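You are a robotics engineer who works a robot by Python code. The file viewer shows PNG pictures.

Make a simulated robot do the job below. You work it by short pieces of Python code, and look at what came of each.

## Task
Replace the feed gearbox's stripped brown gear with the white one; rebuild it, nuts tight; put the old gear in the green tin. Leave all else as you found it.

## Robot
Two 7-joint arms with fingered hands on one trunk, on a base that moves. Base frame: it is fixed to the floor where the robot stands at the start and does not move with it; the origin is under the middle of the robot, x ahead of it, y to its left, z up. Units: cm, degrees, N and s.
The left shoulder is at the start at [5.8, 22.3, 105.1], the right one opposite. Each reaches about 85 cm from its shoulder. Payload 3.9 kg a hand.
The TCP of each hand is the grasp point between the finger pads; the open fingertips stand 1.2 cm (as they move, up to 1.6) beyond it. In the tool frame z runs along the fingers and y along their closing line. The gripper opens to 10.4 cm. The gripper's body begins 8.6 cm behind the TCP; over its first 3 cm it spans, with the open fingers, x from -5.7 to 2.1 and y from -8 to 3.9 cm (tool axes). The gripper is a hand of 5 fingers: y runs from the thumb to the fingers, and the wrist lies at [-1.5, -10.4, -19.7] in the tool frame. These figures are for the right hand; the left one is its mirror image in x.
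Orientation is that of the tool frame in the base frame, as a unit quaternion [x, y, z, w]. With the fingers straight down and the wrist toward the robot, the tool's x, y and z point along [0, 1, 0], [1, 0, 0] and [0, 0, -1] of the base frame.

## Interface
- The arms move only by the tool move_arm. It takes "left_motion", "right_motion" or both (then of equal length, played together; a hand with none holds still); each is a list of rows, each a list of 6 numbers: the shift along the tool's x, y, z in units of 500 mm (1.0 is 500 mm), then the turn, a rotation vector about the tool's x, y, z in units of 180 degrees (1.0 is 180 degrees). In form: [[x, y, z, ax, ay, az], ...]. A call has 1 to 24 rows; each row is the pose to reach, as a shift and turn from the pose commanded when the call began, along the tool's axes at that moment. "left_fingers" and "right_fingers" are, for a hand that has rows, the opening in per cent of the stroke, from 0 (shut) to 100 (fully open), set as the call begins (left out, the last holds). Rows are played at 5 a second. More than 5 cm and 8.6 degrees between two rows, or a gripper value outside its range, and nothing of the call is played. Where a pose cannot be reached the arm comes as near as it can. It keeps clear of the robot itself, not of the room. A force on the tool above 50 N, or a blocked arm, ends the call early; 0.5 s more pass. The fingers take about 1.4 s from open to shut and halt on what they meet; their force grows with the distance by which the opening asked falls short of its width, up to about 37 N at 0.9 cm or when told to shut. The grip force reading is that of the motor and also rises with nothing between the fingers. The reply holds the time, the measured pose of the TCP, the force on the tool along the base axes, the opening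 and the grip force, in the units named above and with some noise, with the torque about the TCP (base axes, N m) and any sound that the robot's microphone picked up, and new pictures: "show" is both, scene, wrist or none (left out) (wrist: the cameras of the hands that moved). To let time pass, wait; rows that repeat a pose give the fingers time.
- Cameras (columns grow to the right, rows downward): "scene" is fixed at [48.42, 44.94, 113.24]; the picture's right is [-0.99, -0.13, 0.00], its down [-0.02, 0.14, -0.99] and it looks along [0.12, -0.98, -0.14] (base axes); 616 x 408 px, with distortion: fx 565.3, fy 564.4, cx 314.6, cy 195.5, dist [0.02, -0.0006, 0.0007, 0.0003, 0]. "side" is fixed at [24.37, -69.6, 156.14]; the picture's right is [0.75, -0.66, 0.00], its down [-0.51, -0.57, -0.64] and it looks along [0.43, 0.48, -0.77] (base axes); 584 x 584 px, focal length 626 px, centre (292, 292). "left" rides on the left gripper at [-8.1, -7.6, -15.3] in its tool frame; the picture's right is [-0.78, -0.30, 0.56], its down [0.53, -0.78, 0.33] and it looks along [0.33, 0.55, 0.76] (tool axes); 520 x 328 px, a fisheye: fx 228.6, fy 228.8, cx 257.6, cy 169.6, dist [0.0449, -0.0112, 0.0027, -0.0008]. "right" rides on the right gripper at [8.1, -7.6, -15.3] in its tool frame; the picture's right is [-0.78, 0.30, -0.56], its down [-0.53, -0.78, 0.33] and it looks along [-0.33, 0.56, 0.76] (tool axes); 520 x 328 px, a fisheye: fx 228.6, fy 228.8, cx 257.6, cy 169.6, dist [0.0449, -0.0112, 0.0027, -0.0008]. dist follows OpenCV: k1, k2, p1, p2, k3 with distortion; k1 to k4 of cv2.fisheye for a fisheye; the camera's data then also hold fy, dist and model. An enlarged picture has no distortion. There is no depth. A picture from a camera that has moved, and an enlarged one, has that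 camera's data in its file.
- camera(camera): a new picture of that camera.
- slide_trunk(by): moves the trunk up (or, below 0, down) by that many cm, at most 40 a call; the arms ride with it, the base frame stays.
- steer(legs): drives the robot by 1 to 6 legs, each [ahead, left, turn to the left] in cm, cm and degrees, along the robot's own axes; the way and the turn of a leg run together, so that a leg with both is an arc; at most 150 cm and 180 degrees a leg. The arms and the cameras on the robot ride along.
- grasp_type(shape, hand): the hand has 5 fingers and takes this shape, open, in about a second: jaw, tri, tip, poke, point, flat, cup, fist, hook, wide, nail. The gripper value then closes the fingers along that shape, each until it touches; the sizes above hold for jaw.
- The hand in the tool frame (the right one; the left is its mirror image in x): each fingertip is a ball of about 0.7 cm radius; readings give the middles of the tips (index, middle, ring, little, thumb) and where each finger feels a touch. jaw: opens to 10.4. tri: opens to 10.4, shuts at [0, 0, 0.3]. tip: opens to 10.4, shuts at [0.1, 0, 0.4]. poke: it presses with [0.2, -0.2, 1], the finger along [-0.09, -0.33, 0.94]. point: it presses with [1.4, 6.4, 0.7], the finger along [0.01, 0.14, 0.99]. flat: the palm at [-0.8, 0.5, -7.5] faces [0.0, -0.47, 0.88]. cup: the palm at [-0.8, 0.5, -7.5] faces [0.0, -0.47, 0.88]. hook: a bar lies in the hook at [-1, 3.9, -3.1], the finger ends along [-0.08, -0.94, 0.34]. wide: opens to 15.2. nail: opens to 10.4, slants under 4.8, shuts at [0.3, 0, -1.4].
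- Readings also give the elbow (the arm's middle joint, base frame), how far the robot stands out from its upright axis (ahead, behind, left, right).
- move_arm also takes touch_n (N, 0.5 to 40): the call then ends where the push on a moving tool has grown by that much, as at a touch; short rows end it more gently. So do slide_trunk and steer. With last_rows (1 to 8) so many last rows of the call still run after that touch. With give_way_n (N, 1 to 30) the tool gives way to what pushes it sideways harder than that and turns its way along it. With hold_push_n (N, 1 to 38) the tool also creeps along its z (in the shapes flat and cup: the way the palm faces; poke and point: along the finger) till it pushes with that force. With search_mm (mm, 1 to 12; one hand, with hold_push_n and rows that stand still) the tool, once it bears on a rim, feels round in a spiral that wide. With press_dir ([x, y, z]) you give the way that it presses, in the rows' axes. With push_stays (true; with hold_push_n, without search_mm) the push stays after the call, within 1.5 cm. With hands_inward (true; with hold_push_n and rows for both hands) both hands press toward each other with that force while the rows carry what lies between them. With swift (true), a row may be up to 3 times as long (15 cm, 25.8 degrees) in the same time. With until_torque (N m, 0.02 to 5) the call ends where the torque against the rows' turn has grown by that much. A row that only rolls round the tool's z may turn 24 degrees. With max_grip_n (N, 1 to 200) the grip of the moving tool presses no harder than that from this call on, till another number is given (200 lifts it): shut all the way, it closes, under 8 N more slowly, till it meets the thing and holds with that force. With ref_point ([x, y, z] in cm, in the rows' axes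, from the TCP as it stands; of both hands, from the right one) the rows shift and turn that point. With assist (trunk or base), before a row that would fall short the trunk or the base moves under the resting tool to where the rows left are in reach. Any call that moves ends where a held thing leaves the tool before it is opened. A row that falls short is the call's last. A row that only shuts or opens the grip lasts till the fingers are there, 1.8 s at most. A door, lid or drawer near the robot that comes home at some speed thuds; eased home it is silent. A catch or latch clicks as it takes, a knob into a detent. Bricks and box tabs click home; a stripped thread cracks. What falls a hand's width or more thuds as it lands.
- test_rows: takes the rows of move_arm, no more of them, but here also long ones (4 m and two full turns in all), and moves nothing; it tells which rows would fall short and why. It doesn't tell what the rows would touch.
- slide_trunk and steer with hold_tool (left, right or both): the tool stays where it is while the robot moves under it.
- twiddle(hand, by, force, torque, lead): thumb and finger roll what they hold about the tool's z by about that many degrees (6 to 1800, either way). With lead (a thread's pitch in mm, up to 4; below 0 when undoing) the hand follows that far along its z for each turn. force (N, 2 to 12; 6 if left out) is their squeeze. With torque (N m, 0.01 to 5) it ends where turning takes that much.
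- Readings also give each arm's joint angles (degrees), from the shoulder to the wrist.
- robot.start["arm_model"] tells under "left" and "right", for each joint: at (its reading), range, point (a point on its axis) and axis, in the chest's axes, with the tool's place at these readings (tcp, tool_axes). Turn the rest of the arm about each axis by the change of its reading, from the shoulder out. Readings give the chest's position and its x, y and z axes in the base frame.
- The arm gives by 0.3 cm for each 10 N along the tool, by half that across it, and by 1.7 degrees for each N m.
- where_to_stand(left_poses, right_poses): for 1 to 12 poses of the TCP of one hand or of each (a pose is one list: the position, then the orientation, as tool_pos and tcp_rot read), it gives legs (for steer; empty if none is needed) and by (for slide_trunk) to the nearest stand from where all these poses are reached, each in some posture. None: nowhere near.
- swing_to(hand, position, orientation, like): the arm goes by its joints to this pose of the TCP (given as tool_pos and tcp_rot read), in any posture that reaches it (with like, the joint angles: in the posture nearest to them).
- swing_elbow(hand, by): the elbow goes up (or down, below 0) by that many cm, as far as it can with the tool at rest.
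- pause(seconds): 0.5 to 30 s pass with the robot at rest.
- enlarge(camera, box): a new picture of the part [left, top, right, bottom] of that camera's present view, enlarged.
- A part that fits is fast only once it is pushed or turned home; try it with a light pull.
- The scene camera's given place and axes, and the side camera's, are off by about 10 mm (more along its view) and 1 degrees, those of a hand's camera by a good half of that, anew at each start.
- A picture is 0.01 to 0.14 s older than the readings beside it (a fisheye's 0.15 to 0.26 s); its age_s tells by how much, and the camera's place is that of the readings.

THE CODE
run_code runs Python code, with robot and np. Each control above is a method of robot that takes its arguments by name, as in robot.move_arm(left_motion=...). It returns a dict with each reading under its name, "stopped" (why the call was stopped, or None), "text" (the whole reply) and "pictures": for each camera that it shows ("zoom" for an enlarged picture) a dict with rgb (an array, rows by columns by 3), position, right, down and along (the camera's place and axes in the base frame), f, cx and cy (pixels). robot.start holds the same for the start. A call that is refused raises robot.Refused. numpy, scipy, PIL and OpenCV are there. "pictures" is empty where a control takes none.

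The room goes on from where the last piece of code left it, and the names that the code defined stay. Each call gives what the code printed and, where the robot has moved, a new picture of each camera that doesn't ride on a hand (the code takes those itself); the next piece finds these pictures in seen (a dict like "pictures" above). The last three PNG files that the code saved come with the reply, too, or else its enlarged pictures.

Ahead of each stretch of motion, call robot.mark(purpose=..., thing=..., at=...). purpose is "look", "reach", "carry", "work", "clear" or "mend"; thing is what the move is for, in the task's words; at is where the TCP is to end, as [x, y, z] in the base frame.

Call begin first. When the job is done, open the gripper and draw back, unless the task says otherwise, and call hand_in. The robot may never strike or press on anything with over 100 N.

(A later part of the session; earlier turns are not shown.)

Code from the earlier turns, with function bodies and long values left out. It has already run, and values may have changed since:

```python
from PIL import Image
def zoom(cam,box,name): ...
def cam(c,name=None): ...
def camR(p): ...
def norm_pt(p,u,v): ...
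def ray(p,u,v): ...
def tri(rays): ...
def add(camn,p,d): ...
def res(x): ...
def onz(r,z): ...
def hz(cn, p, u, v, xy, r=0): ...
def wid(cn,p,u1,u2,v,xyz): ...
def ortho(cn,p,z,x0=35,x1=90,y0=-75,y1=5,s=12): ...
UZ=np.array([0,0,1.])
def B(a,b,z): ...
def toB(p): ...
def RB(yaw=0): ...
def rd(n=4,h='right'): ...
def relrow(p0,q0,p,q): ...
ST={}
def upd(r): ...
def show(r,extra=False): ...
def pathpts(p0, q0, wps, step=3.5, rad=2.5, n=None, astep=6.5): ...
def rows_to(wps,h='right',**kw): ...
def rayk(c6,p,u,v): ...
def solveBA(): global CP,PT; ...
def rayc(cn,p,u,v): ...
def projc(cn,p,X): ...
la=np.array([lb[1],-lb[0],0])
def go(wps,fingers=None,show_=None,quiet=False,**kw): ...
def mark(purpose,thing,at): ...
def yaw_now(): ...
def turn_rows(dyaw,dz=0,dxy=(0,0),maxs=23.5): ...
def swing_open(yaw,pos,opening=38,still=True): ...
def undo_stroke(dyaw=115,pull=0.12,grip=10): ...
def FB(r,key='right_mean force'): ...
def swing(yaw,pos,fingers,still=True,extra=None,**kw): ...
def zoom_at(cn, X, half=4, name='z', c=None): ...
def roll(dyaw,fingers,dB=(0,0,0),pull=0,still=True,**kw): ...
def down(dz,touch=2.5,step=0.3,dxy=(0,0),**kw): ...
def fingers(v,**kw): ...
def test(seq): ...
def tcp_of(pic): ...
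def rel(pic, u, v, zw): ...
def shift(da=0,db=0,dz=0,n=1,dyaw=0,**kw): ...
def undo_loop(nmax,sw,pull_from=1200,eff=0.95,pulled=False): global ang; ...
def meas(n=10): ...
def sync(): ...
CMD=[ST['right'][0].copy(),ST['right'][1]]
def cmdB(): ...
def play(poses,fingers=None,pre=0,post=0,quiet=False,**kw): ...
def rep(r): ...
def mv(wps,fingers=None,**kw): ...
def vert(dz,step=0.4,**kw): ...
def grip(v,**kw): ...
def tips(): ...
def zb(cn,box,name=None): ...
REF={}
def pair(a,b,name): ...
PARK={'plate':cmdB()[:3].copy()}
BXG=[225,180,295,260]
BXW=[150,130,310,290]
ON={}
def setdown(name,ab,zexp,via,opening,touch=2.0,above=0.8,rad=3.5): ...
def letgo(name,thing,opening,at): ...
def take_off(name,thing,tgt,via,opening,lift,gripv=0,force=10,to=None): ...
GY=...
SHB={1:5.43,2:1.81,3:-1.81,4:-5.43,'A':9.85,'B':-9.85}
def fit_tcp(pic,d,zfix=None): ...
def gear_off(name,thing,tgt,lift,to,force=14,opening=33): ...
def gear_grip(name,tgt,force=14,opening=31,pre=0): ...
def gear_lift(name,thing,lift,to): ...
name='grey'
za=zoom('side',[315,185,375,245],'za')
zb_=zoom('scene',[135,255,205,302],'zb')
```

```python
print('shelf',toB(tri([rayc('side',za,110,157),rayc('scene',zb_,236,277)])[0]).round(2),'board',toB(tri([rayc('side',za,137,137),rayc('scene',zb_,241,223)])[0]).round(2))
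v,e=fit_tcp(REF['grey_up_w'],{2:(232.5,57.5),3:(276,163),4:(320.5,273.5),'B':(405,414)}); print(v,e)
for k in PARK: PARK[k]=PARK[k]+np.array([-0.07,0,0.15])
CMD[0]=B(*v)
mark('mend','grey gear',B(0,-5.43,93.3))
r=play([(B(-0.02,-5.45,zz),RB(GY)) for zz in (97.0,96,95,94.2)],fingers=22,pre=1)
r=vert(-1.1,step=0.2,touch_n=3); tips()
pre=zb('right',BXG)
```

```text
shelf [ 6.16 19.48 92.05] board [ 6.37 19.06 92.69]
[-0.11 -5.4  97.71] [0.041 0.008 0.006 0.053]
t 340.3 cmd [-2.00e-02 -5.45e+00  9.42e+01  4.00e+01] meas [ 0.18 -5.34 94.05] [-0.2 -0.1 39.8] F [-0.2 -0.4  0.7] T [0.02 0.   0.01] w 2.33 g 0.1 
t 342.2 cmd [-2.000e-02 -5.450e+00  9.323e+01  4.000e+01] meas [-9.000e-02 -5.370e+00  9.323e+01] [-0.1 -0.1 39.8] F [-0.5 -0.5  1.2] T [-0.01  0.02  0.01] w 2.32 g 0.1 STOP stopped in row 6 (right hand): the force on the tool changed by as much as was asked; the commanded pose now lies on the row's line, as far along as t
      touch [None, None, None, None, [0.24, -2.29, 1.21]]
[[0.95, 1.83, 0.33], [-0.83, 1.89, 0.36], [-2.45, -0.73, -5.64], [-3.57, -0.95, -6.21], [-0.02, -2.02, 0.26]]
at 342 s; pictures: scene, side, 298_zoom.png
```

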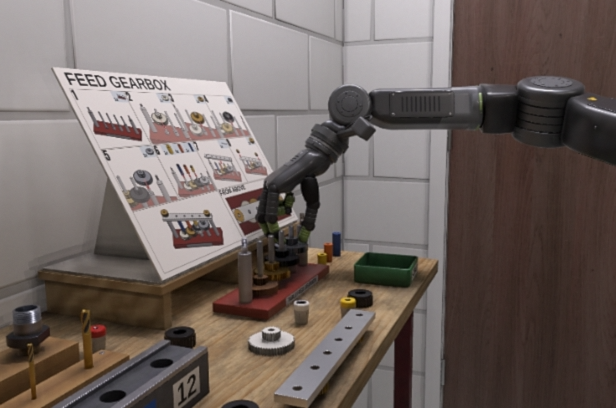

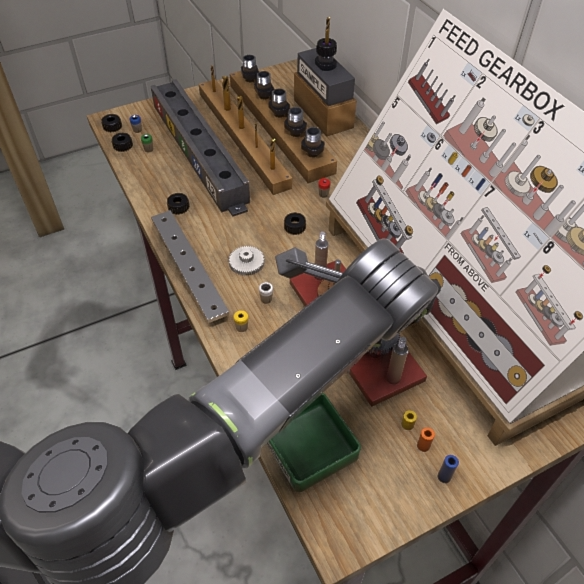

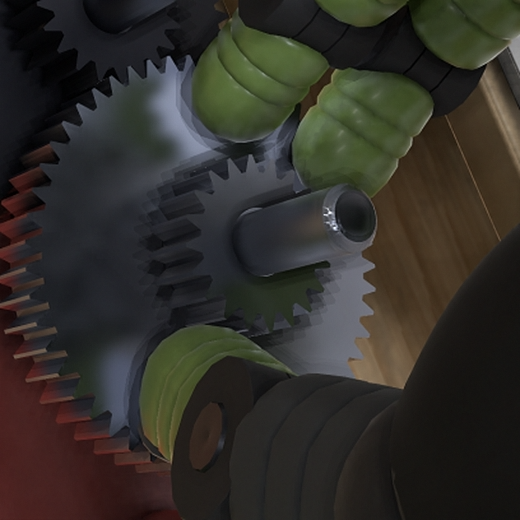

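```python
r=play([],fingers=0,pre=4,max_grip_n=10,hold_push_n=3); tips()
name='grey'; ON[name]=cmdB()[:3].copy()
REF[name+'_on']=zb('right',BXG,'p0'); REF[name+'_on_w']=zb('right',BXW); REF[name+'_on_s']=zb('scene',[222,215,325,284]); zb('scene',[255,215,325,262],'p2')
```

```text
t 343.9 cmd [-2.000e-02 -5.450e+00  9.323e+01  4.000e+01] meas [-7.000e-02 -5.410e+00  9.323e+01] [-0.1 -0.1 39.8] F [-1.4 -0.9  3.1] T [-0.02  0.06  0.02] w 1.17 g 10.6 
      touch [[0.56, 0.83, 0.46], [-0.54, 0.84, 0.42], None, None, [0.03, -1.06, 0.55]]
[[0.77, 1.16, 0.34], [-0.8, 1.1, 0.37], [-2.56, -0.65, -6.35], [-3.59, -0.65, -6.88], [-0.02, -1.55, 0.33]]
at 344 s; pictures: scene, side, p0.png, p2.png
```

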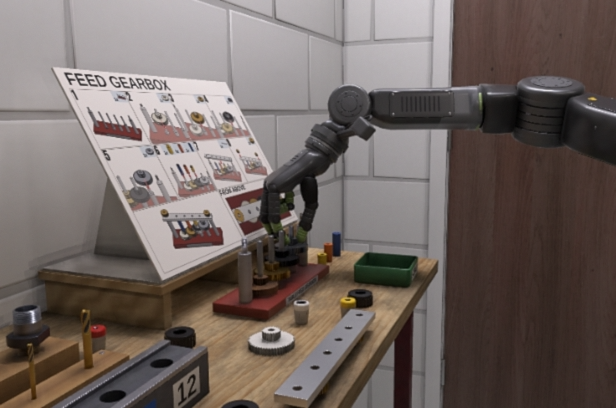

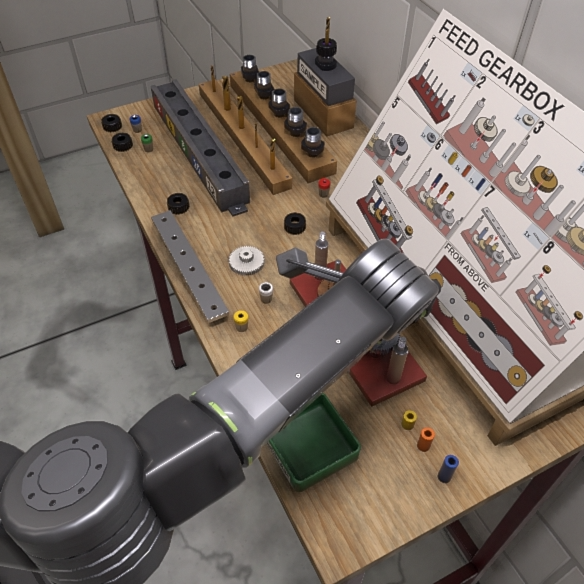

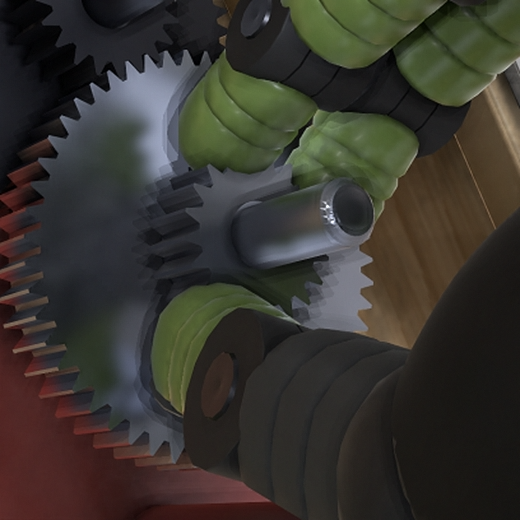

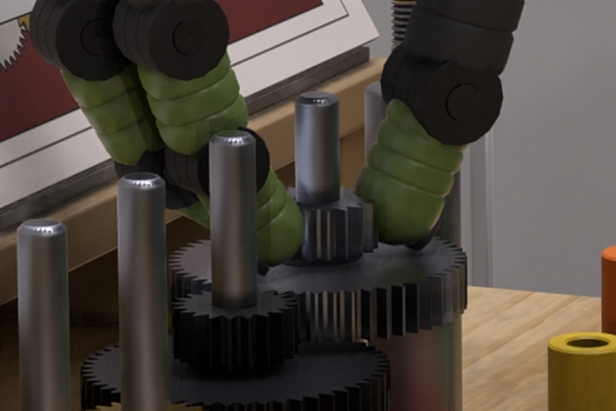

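```python
mark('carry','grey gear',B(-15.3,-22,88.3))
r=vert(2.4,step=0.4,touch_n=9,post=2); tips()
pair(REF['grey_on'],zb('right',BXG),'p0'); zb('scene',[255,205,325,252],'p2')
```

```text
t 345.6 cmd [-2.000e-02 -5.450e+00  9.563e+01  4.000e+01] meas [ 0.2  -5.39 95.44] [-0.1 -0.1 39.8] F [-2.6 -0.7 -2.4] T [ 0.   -0.01  0.03] w 1.11 g 9.8 
      touch [[0.47, 0.77, 0.4], [-0.46, 0.76, 0.44], None, None, [-0.09, -0.84, 0.29]]
[[0.77, 1.16, 0.34], [-0.8, 1.1, 0.37], [-2.47, -0.51, -6.54], [-3.64, -0.55, -7.03], [-0.02, -1.55, 0.33]]
at 346 s; pictures: scene, side, p0.png, p2.png
```

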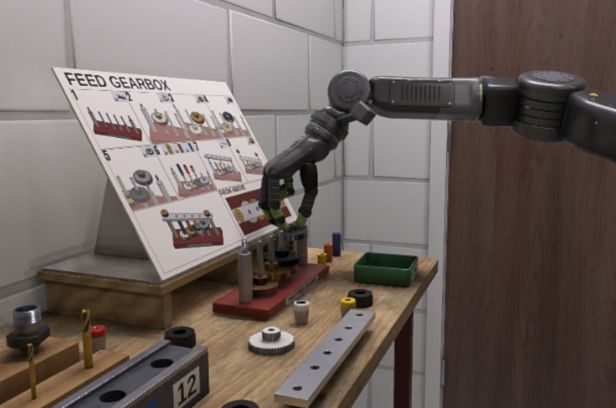

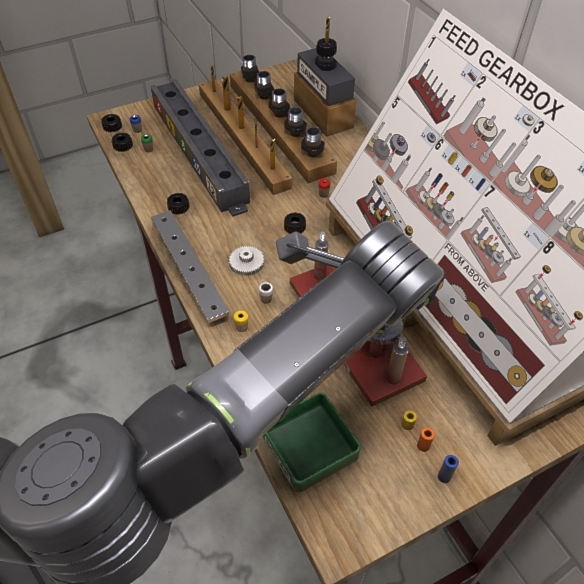

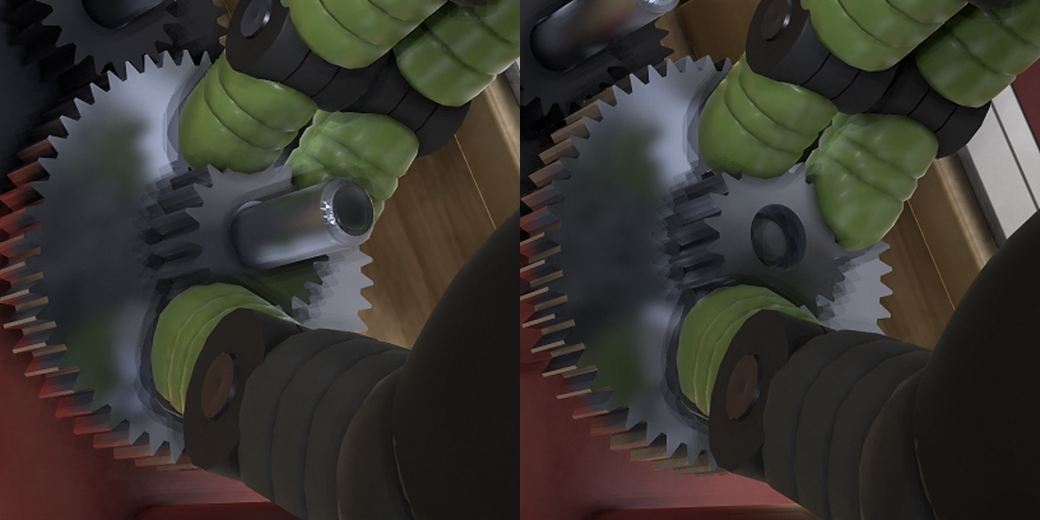

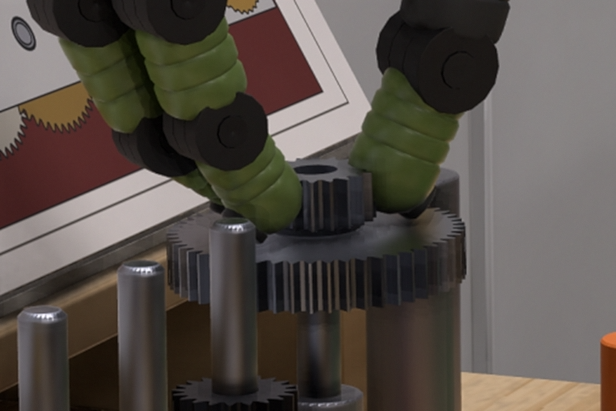

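```python
p=CMD[0].copy()
r=play([(p-la*0.08+UZ*dz,RB(GY)) for dz in (0.4,0.8,1.2,1.7,2.3)],post=2); tips()
name='grey'
REF[name+'_up']=zb('right',BXG); REF[name+'_up_w']=zb('right',BXW); REF[name+'_up_s']=zb('scene',[222,190,325,259],'p2'); REF[name+'_up_cmd']=cmdB()
pair(REF['grey_on'],REF['grey_up'],'p0')
```

```text
t 347.3 cmd [-0.1  -5.45 97.93 40.  ] meas [-4.000e-02 -5.320e+00  9.789e+01] [-0.2 -0.1 39.8] F [ 0.1 -0.3 -1.4] T [0.02 0.03 0.01] w 1.1 g 9.8 
      touch [[0.65, 0.77, 0.42], [-0.5, 0.82, 0.44], None, None, [-0.03, -0.9, 0.2]]
[[0.92, 1.2, 0.34], [-0.92, 1.06, 0.34], [-2.47, -0.51, -6.54], [-3.64, -0.55, -7.03], [-0.01, -1.4, 0.21]]
at 347 s; pictures: scene, side, p2.png, p0.png
```

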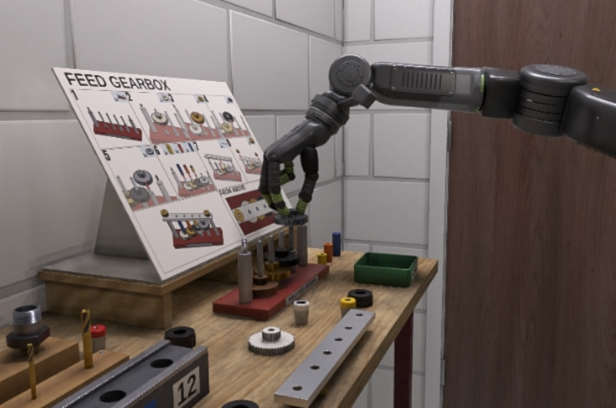

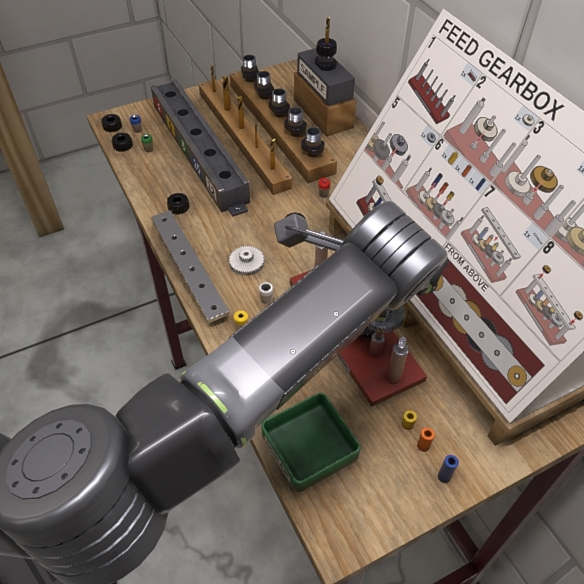

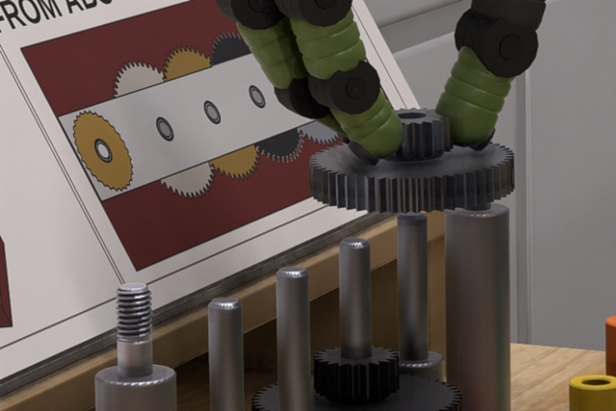

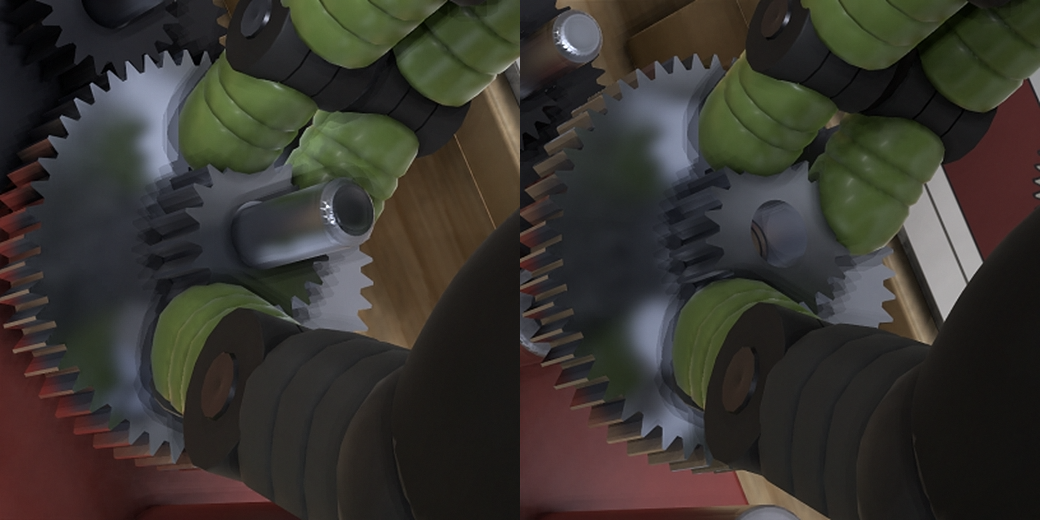

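```python
def G(a,b,z): return (B(a,b,z),RB(GY))
def gear_park(name,thing,ab,via,zexp=88.3):
    r=mv(via+[G(*ab,zexp+0.9)],rad=3.5,step=3.0)
    if r['stopped']: return False
    r=vert(-1.5,step=0.25,touch_n=2.5)
    PARK[name]=cmdB()[:3].copy(); REF[name+'_dn']=zb('right',BXG)
    if not r['stopped']: return False
    mark('clear',thing,B(*ab,93))
    r=grip(26); REF[name+'_rel']=zb('right',BXG); pair(REF[name+'_dn'],REF[name+'_rel'],'p1')
    return True
ok=gear_park('grey','grey gear',(-15.0,-22.0),[G(-0.3,-5.45,100),G(-15,-22,98)])
if ok:
    mark('reach','black gear',B(0,SHB[3],92.2))
    r=mv([G(-15,-22,96),G(-2,-4,100),G(-0.08,SHB[3],99),G(-0.08,SHB[3],96.9)],rad=3.5,step=3,fingers=22)
    Y=zb('right',BXW); Image.fromarray(Y['rgb']).resize((1040,1040),Image.LANCZOS).save('p0.png')
```

```text
t 350.5 cmd [-15.  -22.   89.2  40. ] meas [-14.61 -21.81  89.15] [-0.2 -0.1 39.8] F [ 0.4  0.5 -1.8] T [-0.01 -0.03  0.02] w 1.14 g 9.8 
      touch [[0.57, 0.83, 0.44], [-0.5, 0.82, 0.28], None, None, [-0.08, -0.91, 0.31]]
t 352.2 cmd [-15.   -22.    88.14  40.  ] meas [-14.9  -21.88  88.14] [-0.2 -0.1 39.8] F [-1.1  0.  -1. ] T [0.   0.   0.04] w 1.14 g 10.0 STOP stopped in row 6 (right hand): the force on the tool changed by as much as was asked; the commanded pose now lies on the row's line, as far along as t
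      touch [[0.54, 0.82, 0.43], [-0.49, 0.84, 0.33], None, None, [-0.11, -0.9, 0.31]]
t 353.7 cmd [-15.   -22.    88.14  40.  ] meas [-14.88 -21.9   88.15] [-0.2 -0.1 39.8] F [ 0.3 -0.  -0.1] T [ 0.02 -0.    0.01] w 2.74 g 0.1 
      touch [None, None, None, None, [0.4, -2.44, 1.2]]
t 357.2 cmd [-8.00e-02 -1.81e+00  9.69e+01  4.00e+01] meas [ 0.15 -1.58 96.79] [-0.2 -0.1 39.8] F [ 0.2  0.  -0.4] T [ 0.02  0.   -0.03] w 2.34 g 0.1
at 357 s; pictures: scene, side, p1.png, p0.png
```

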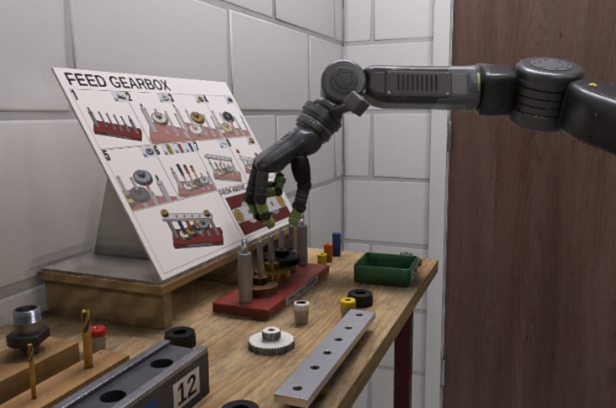

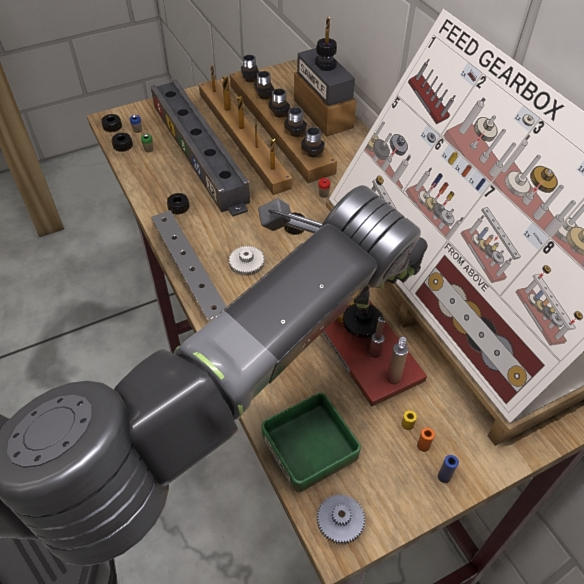

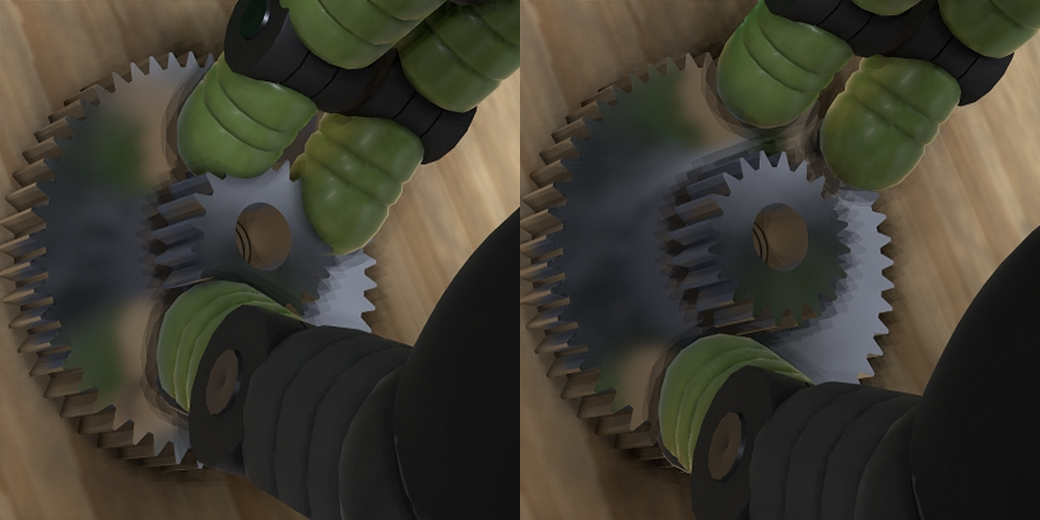

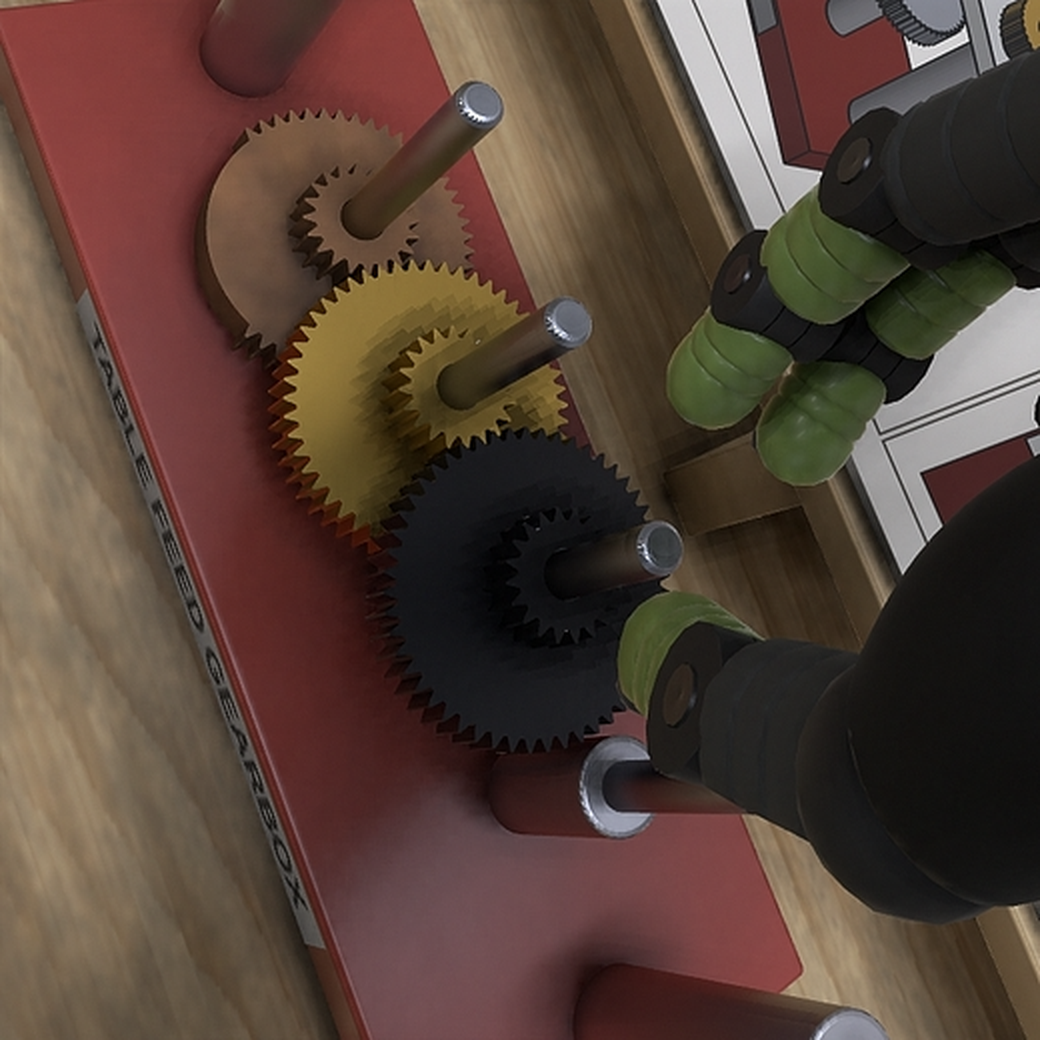

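```python
def half(d): return {k:((u+.5)/2-.5,(v+.5)/2-.5) for k,(u,v) in d.items()}
def refit(pic,d):
    v,e=fit_tcp(pic,half(d)); print('vision',v,e,'cmd',cmdB()[:3]); CMD[0]=B(*v); return v
def gear_take(name,ab,ztouch,force=10):
    z0=CMD[0][2]; zs=np.linspace(z0,ztouch+0.7,int(np.ceil((z0-ztouch-.7)/1.3))+1)[1:]
    r=play([G(*ab,zz) for zz in zs],fingers=22,quiet=True)
    r=vert(-1.1,step=0.2,touch_n=2.5)
    REF[name+'_pre']=zb('right',BXG)
    if not r['stopped']: print('no touch'); return False
    if abs(CMD[0][2]-ztouch)>0.35: print('odd height'); return False
    r=play([],fingers=0,pre=4,max_grip_n=force,hold_push_n=3); tips()
    ON[name]=cmdB()[:3].copy()
    REF[name+'_on']=zb('right',BXG); REF[name+'_on_w']=zb('right',BXW); REF[name+'_on_s']=zb('scene',[222,215,325,284])
    pair(REF[name+'_pre'],REF[name+'_on'],'p0')
    tc=r.get('right_touch') or [None]*5
    return all(tc[i] is not None and 0.25<tc[i][2]<0.95 for i in (0,1,4)) and r['right_gripper_width']<1.6 and r['right_grasp_force']>6
def gear_lift(name,thing,to,ztop=97.9):
    mark('carry',thing,to)
    r=vert(ztop-CMD[0][2],step=0.5,touch_n=9,post=2); tips()
    REF[name+'_up']=zb('right',BXG); REF[name+'_up_w']=zb('right',BXW); REF[name+'_up_s']=zb('scene',[222,190,325,259],'p2'); REF[name+'_up_cmd']=cmdB()
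    pair(REF[name+'_on'],REF[name+'_up'],'p0')
    return r
refit(Y,{1:(480,104),2:(569,321),3:(660,547)})
ok=gear_take('black',(-0.07,SHB[3]-0.03),92.15); print(ok)
if ok: r=gear_lift('black','black gear',B(-8,-22,88.2))
```

```text
vision [-4.000e-02 -1.710e+00  9.714e+01] [0.015 0.008 0.007] cmd [-8.00e-02 -1.81e+00  9.69e+01]
t 359.9 cmd [-7.000e-02 -1.840e+00  9.221e+01  4.000e+01] meas [ 0.13 -1.79 92.21] [-0.2 -0.1 39.8] F [-0.2  1.   1.2] T [0.03 0.01 0.03] w 2.39 g 0.1 STOP stopped in row 5 (right hand): the force on the tool changed by as much as was asked; the commanded pose now lies on the row's line, as far along as t
      touch [[1.19, 1.94, 1.18], None, None, None, [0.42, -2.17, 1.17]]
t 361.6 cmd [-7.000e-02 -1.840e+00  9.221e+01  4.000e+01] meas [ 0.15 -1.73 92.21] [-0.3 -0.2 39.9] F [-1. -0.  3.] T [0.03 0.03 0.  ] w 1.08 g 10.6 
      touch [[0.63, 0.93, 0.66], [-0.5, 0.84, 0.28], None, None, [0.0, -1.05, 0.37]]
[[0.9, 1.22, 0.41], [-0.88, 1.06, 0.28], [-2.32, -0.7, -6.23], [-3.59, -0.8, -6.83], [-0.05, -1.52, 0.33]]
True
t 364.6 cmd [-7.00e-02 -1.84e+00  9.79e+01  4.00e+01] meas [ 0.22 -1.86 97.91] [-0.3 -0.1 39.9] F [-0.1  0.1 -1.3] T [-0.03 -0.03 -0.01] w 0.98 g 10.4 
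      touch [[0.59, 0.81, 0.42], [-0.51, 0.87, 0.37], None, None, [-0.16, -0.92, 0.18]]
[[0.9, 1.22, 0.41], [-0.88, 1.06, 0.28], [-2.51, -0.38, -6.66], [-3.68, -0.52, -7.05], [-0.02, -1.38, 0.33]]
at 365 s; pictures: scene, side, p2.png, p0.png
```

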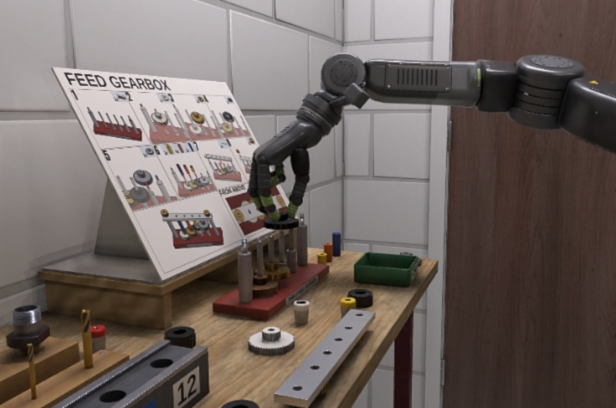

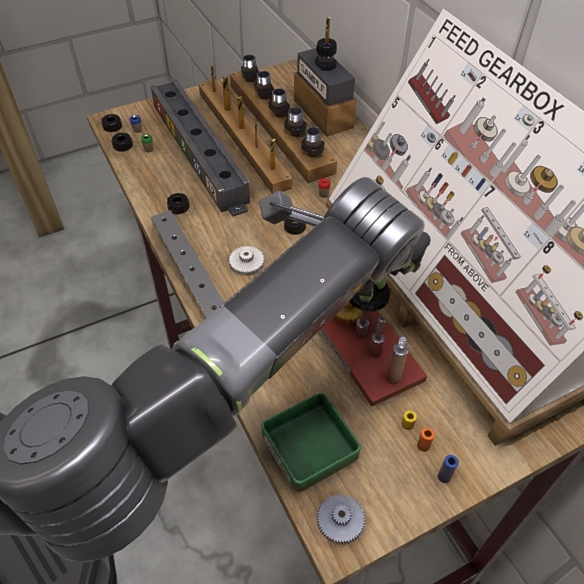

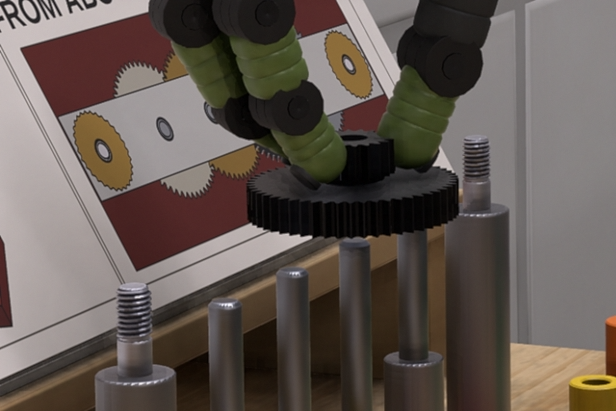

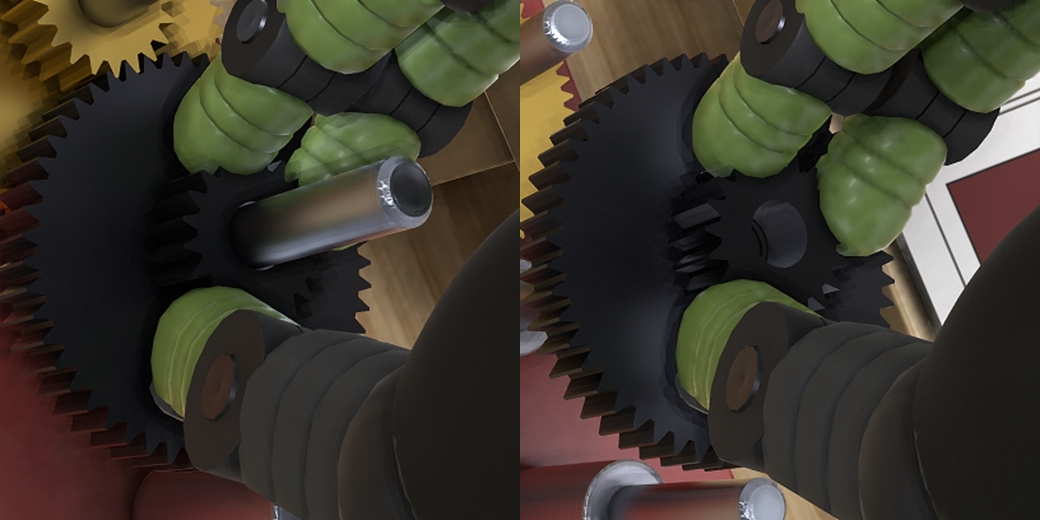

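```python
ok=gear_park('black','black gear',(-8.5,-22.0),[G(-0.3,SHB[3],100.2),G(-8.5,-22,100)],zexp=88.2)
if ok:
    mark('reach','brass gear',B(0,SHB[2],91.1))
    r=mv([G(-8.5,-22,97),G(-2,-2,100.3),G(-0.08,SHB[2],99.5),G(-0.08,SHB[2],96.9)],rad=3.5,step=3,fingers=22)
    Y=zb('right',BXW); Image.fromarray(Y['rgb']).resize((1040,1040),Image.LANCZOS).save('p0.png')
```

```text
t 368.0 cmd [ -8.5 -22.   89.1  40. ] meas [ -8.26 -21.87  88.89] [-0.3 -0.1 39.9] F [-0.   0.6 -2.4] T [-0.    0.02 -0.01] w 1.04 g 10.3 
      touch [[0.6, 0.77, 0.38], [-0.47, 0.83, 0.33], None, None, [-0.11, -0.92, 0.32]]
t 369.6 cmd [ -8.5  -22.    88.18  40.  ] meas [ -8.37 -21.87  88.18] [-0.3 -0.1 39.9] F [ 0.   0.4 -0.1] T [-0.02 -0.01 -0.02] w 1.05 g 10.1 STOP stopped in row 5 (right hand): the force on the tool changed by as much as was asked; the commanded pose now lies on the row's line, as far along as t
      touch [[0.69, 0.69, 0.47], [-0.52, 0.8, 0.38], None, None, [-0.08, -0.91, 0.35]]
t 371.1 cmd [ -8.5  -22.    88.18  40.  ] meas [ -8.35 -21.85  88.21] [-0.3 -0.1 39.9] F [0. 0. 0.] T [-0.01 -0.    0.03] w 2.63 g 0.1 
t 374.7 cmd [-8.00e-02  1.81e+00  9.69e+01  4.00e+01] meas [ 0.14  1.83 96.8 ] [-0.2  0.  39.8] F [-0.  -0.4 -0.1] T [0.01 0.   0.  ] w 2.38 g 0.1
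at 375 s; pictures: scene, side, p1.png, p0.png
```

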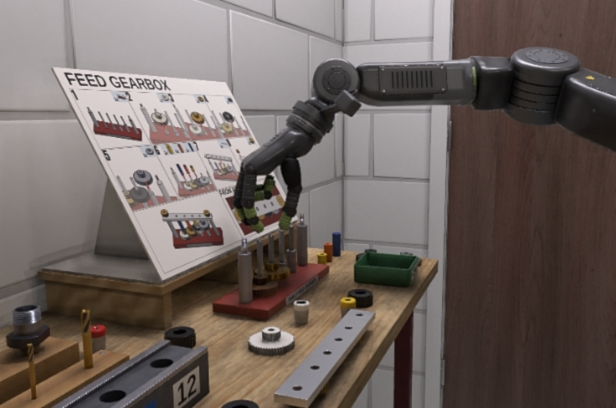

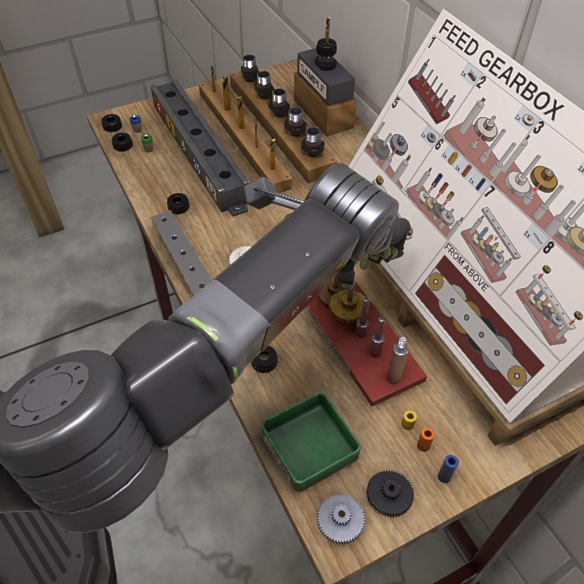

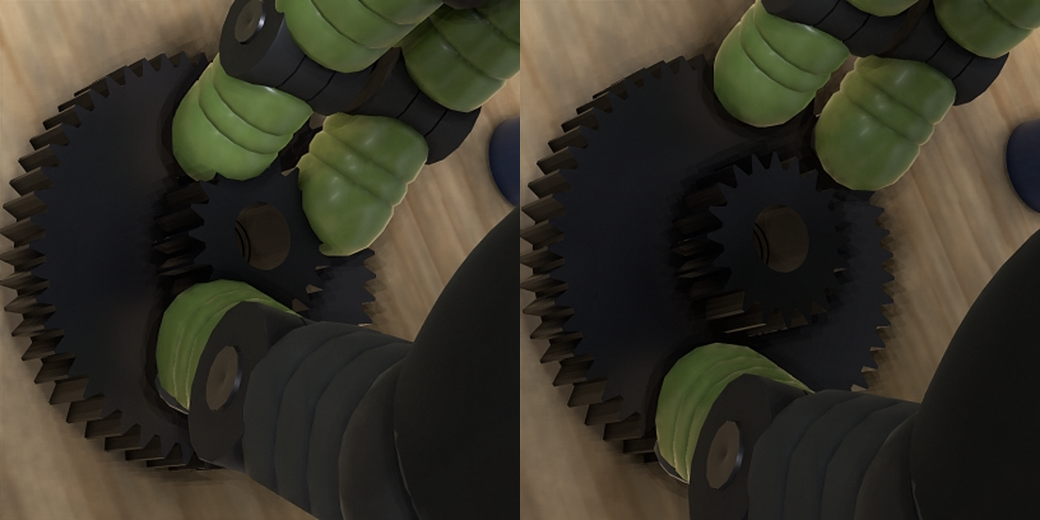

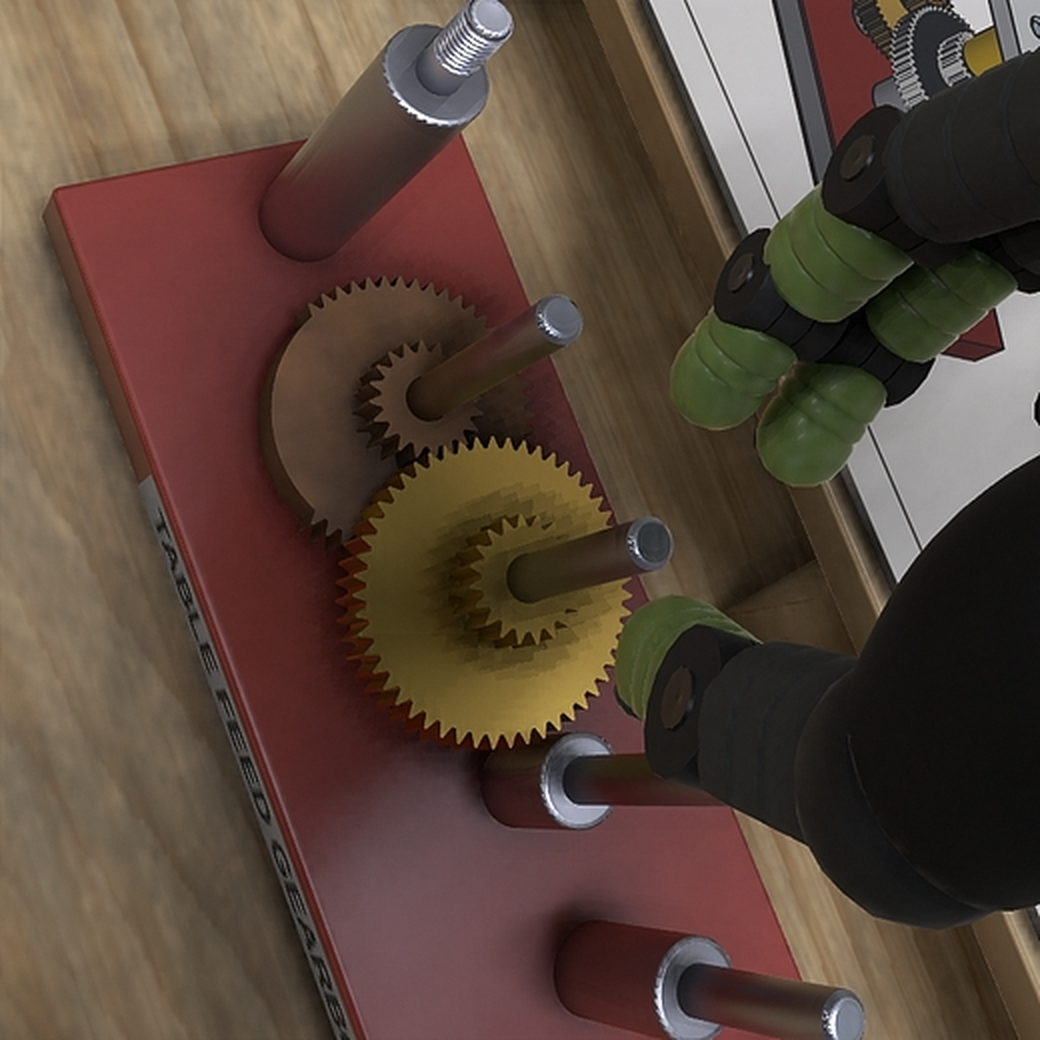

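```python
def gear_take(name,ab,ztouch,force=10,guard=True):
    z0=CMD[0][2]; zs=list(np.linspace(z0,ztouch+0.6,int(np.ceil((z0-ztouch-.6)/0.5))+1)[1:])+list(ztouch+np.array([.4,.2,0,-.2,-.4]))
    zs=zs[-24:]
    r=play([G(*ab,zz) for zz in zs],fingers=22,touch_n=2.5)
    if r['stopped']: CMD[:]=[B(*ab,ST['right'][0][2]),RB(GY)]
    REF[name+'_pre']=zb('right',BXG)
    if not r['stopped']: print('no touch'); return False
    if abs(CMD[0][2]-ztouch)>0.35: print('odd height'); return False
    r=play([],fingers=0,pre=4,max_grip_n=force,hold_push_n=3); tips()
    ON[name]=cmdB()[:3].copy()
    REF[name+'_on']=zb('right',BXG); REF[name+'_on_w']=zb('right',BXW); REF[name+'_on_s']=zb('scene',[222,215,325,284])
    pair(REF[name+'_pre'],REF[name+'_on'],'p0')
    tc=r.get('right_touch') or [None]*5
    return all(tc[i] is not None and 0.2<tc[i][2]<0.95 for i in (0,1,4)) and r['right_gripper_width']<1.6 and r['right_grasp_force']>6
refit(Y,{1:(560,318),2:(652,543),4:(844,1020),'A':(490,17)})
r=play([G(-0.08,SHB[2]-0.02,95.8),G(-0.08,SHB[2]-0.02,94.6)],quiet=True)
ok=gear_take('brass',(-0.08,SHB[2]-0.02),91.05); print(ok)
if ok: r=gear_lift('brass','brass gear',B(-8.2,-2.8,88.2))
```

```text
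vision [-1.000e-02  1.800e+00  9.725e+01] [0.012 0.01  0.007 0.011] cmd [-8.00e-02  1.81e+00  9.69e+01]
t 377.9 cmd [-8.000e-02  1.790e+00  9.112e+01  4.000e+01] meas [-9.000e-02  1.860e+00  9.112e+01] [-0.3 -0.1 39.8] F [-0.9 -0.3  1.6] T [0.   0.02 0.01] w 2.38 g 0.1 STOP stopped in row 10 (right hand): the force on the tool changed by as much as was asked; the commanded pose now lies on the row's line, as far along as 
      touch [None, None, None, None, [0.44, -2.31, 1.13]]
t 379.6 cmd [-8.000e-02  1.790e+00  9.114e+01  4.000e+01] meas [-9.000e-02  1.820e+00  9.114e+01] [-0.1 -0.1 39.8] F [-0.1  0.   2.9] T [ 0.05  0.03 -0.01] w 1.07 g 10.1 
      touch [[0.61, 0.92, 0.46], [-0.75, 0.93, 0.35], None, None, [0.02, -1.01, 0.51]]
[[0.89, 1.18, 0.39], [-0.91, 1.31, 0.44], [-2.46, -0.77, -6.15], [-3.51, -0.89, -6.75], [0.1, -1.36, 0.28]]
True
t 383.6 cmd [-8.00e-02  1.79e+00  9.79e+01  4.00e+01] meas [-3.000e-02  1.900e+00  9.762e+01] [-0.3 -0.1 39.8] F [ 0.   0.  -1.8] T [ 0.03 -0.01 -0.02] w 1.13 g 9.9 
      touch [[0.63, 0.75, 0.46], [-0.66, 0.93, 0.48], None, None, [-0.12, -0.87, 0.27]]
[[0.95, 1.08, 0.47], [-0.8, 1.33, 0.39], [-2.46, -0.44, -6.47], [-3.64, -0.59, -7.03], [-0.06, -1.42, 0.26]]
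at 384 s; pictures: scene, side, p2.png, p0.png
```

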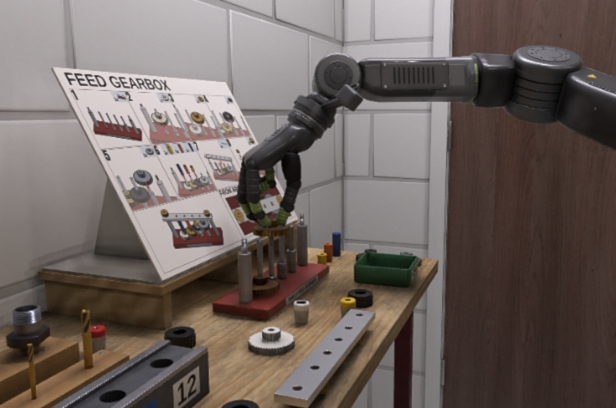

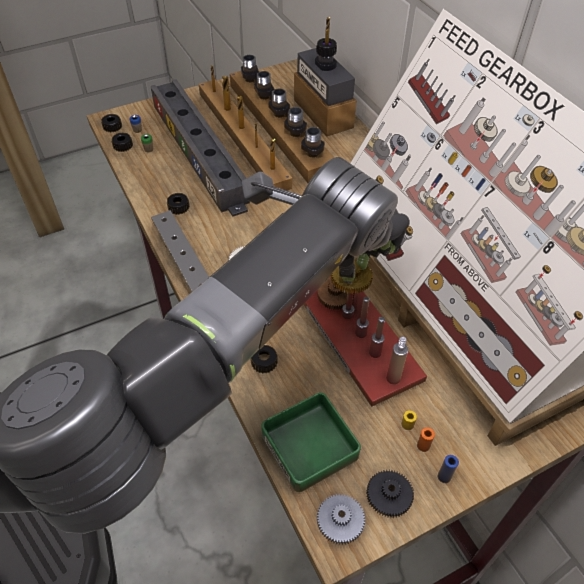

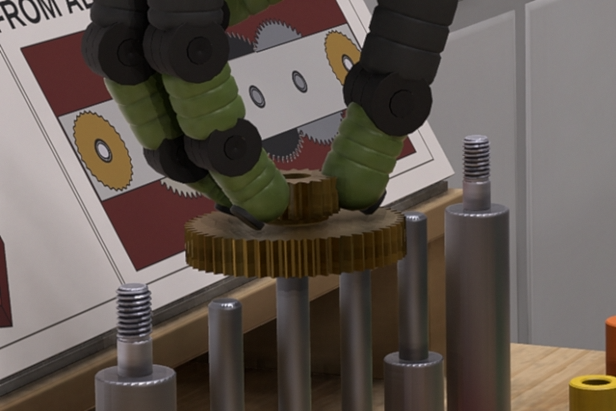

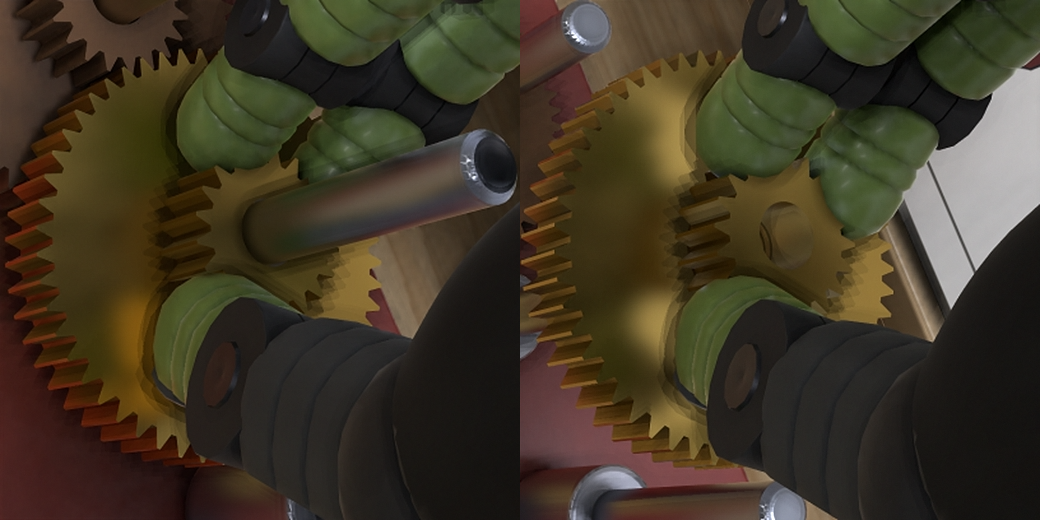

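```python
ok=gear_park('brass','brass gear',(-8.4,-2.8),[G(-0.2,SHB[2],99.6),G(-8.4,-2.8,99)],zexp=88.2)
if ok:
    mark('reach','stripped brown gear',B(0,SHB[1],90))
    r=mv([G(-8.4,-2.8,98.5),G(-0.08,SHB[1],99.8),G(-0.08,SHB[1],96.9)],rad=3.0,step=3,fingers=22)
    Y=zb('right',BXW); Image.fromarray(Y['rgb']).resize((1040,1040),Image.LANCZOS).save('p0.png')
```

```text
t 385.7 cmd [-8.4 -2.8 89.1 40. ] meas [-8.36 -2.87 88.89] [-0.2  0.  39.8] F [ 0.8  0.6 -1.1] T [-0.03  0.01 -0.03] w 1.13 g 9.9 
      touch [[0.53, 0.64, 0.42], [-0.59, 0.86, 0.37], None, None, [0.0, -0.93, 0.33]]
t 387.2 cmd [-8.4  -2.8  88.12 40.  ] meas [-8.36 -2.66 88.12] [-0.1 -0.1 39.8] F [0.2 0.5 0. ] T [ 0.02 -0.01  0.02] w 0.86 g 10.0 STOP stopped in row 5 (right hand): the force on the tool changed by as much as was asked; the commanded pose now lies on the row's line, as far along as t
      touch [[0.48, 0.75, 0.42], [-0.6, 0.76, 0.38], None, None, [-0.06, -0.86, 0.29]]
t 388.7 cmd [-8.4  -2.8  88.12 40.  ] meas [-8.36 -2.79 88.14] [-0.1 -0.1 39.8] F [-0.2  0.1  0.4] T [ 0.01  0.   -0.01] w 2.77 g 0.1 
t 391.3 cmd [-8.00e-02  5.43e+00  9.69e+01  4.00e+01] meas [-8.000e-02  5.280e+00  9.685e+01] [-0.1 -0.1 39.8] F [ 0.5 -0.4  0.9] T [-0.01  0.01  0.01] w 2.36 g 0.1
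at 391 s; pictures: scene, side, p1.png, p0.png
```

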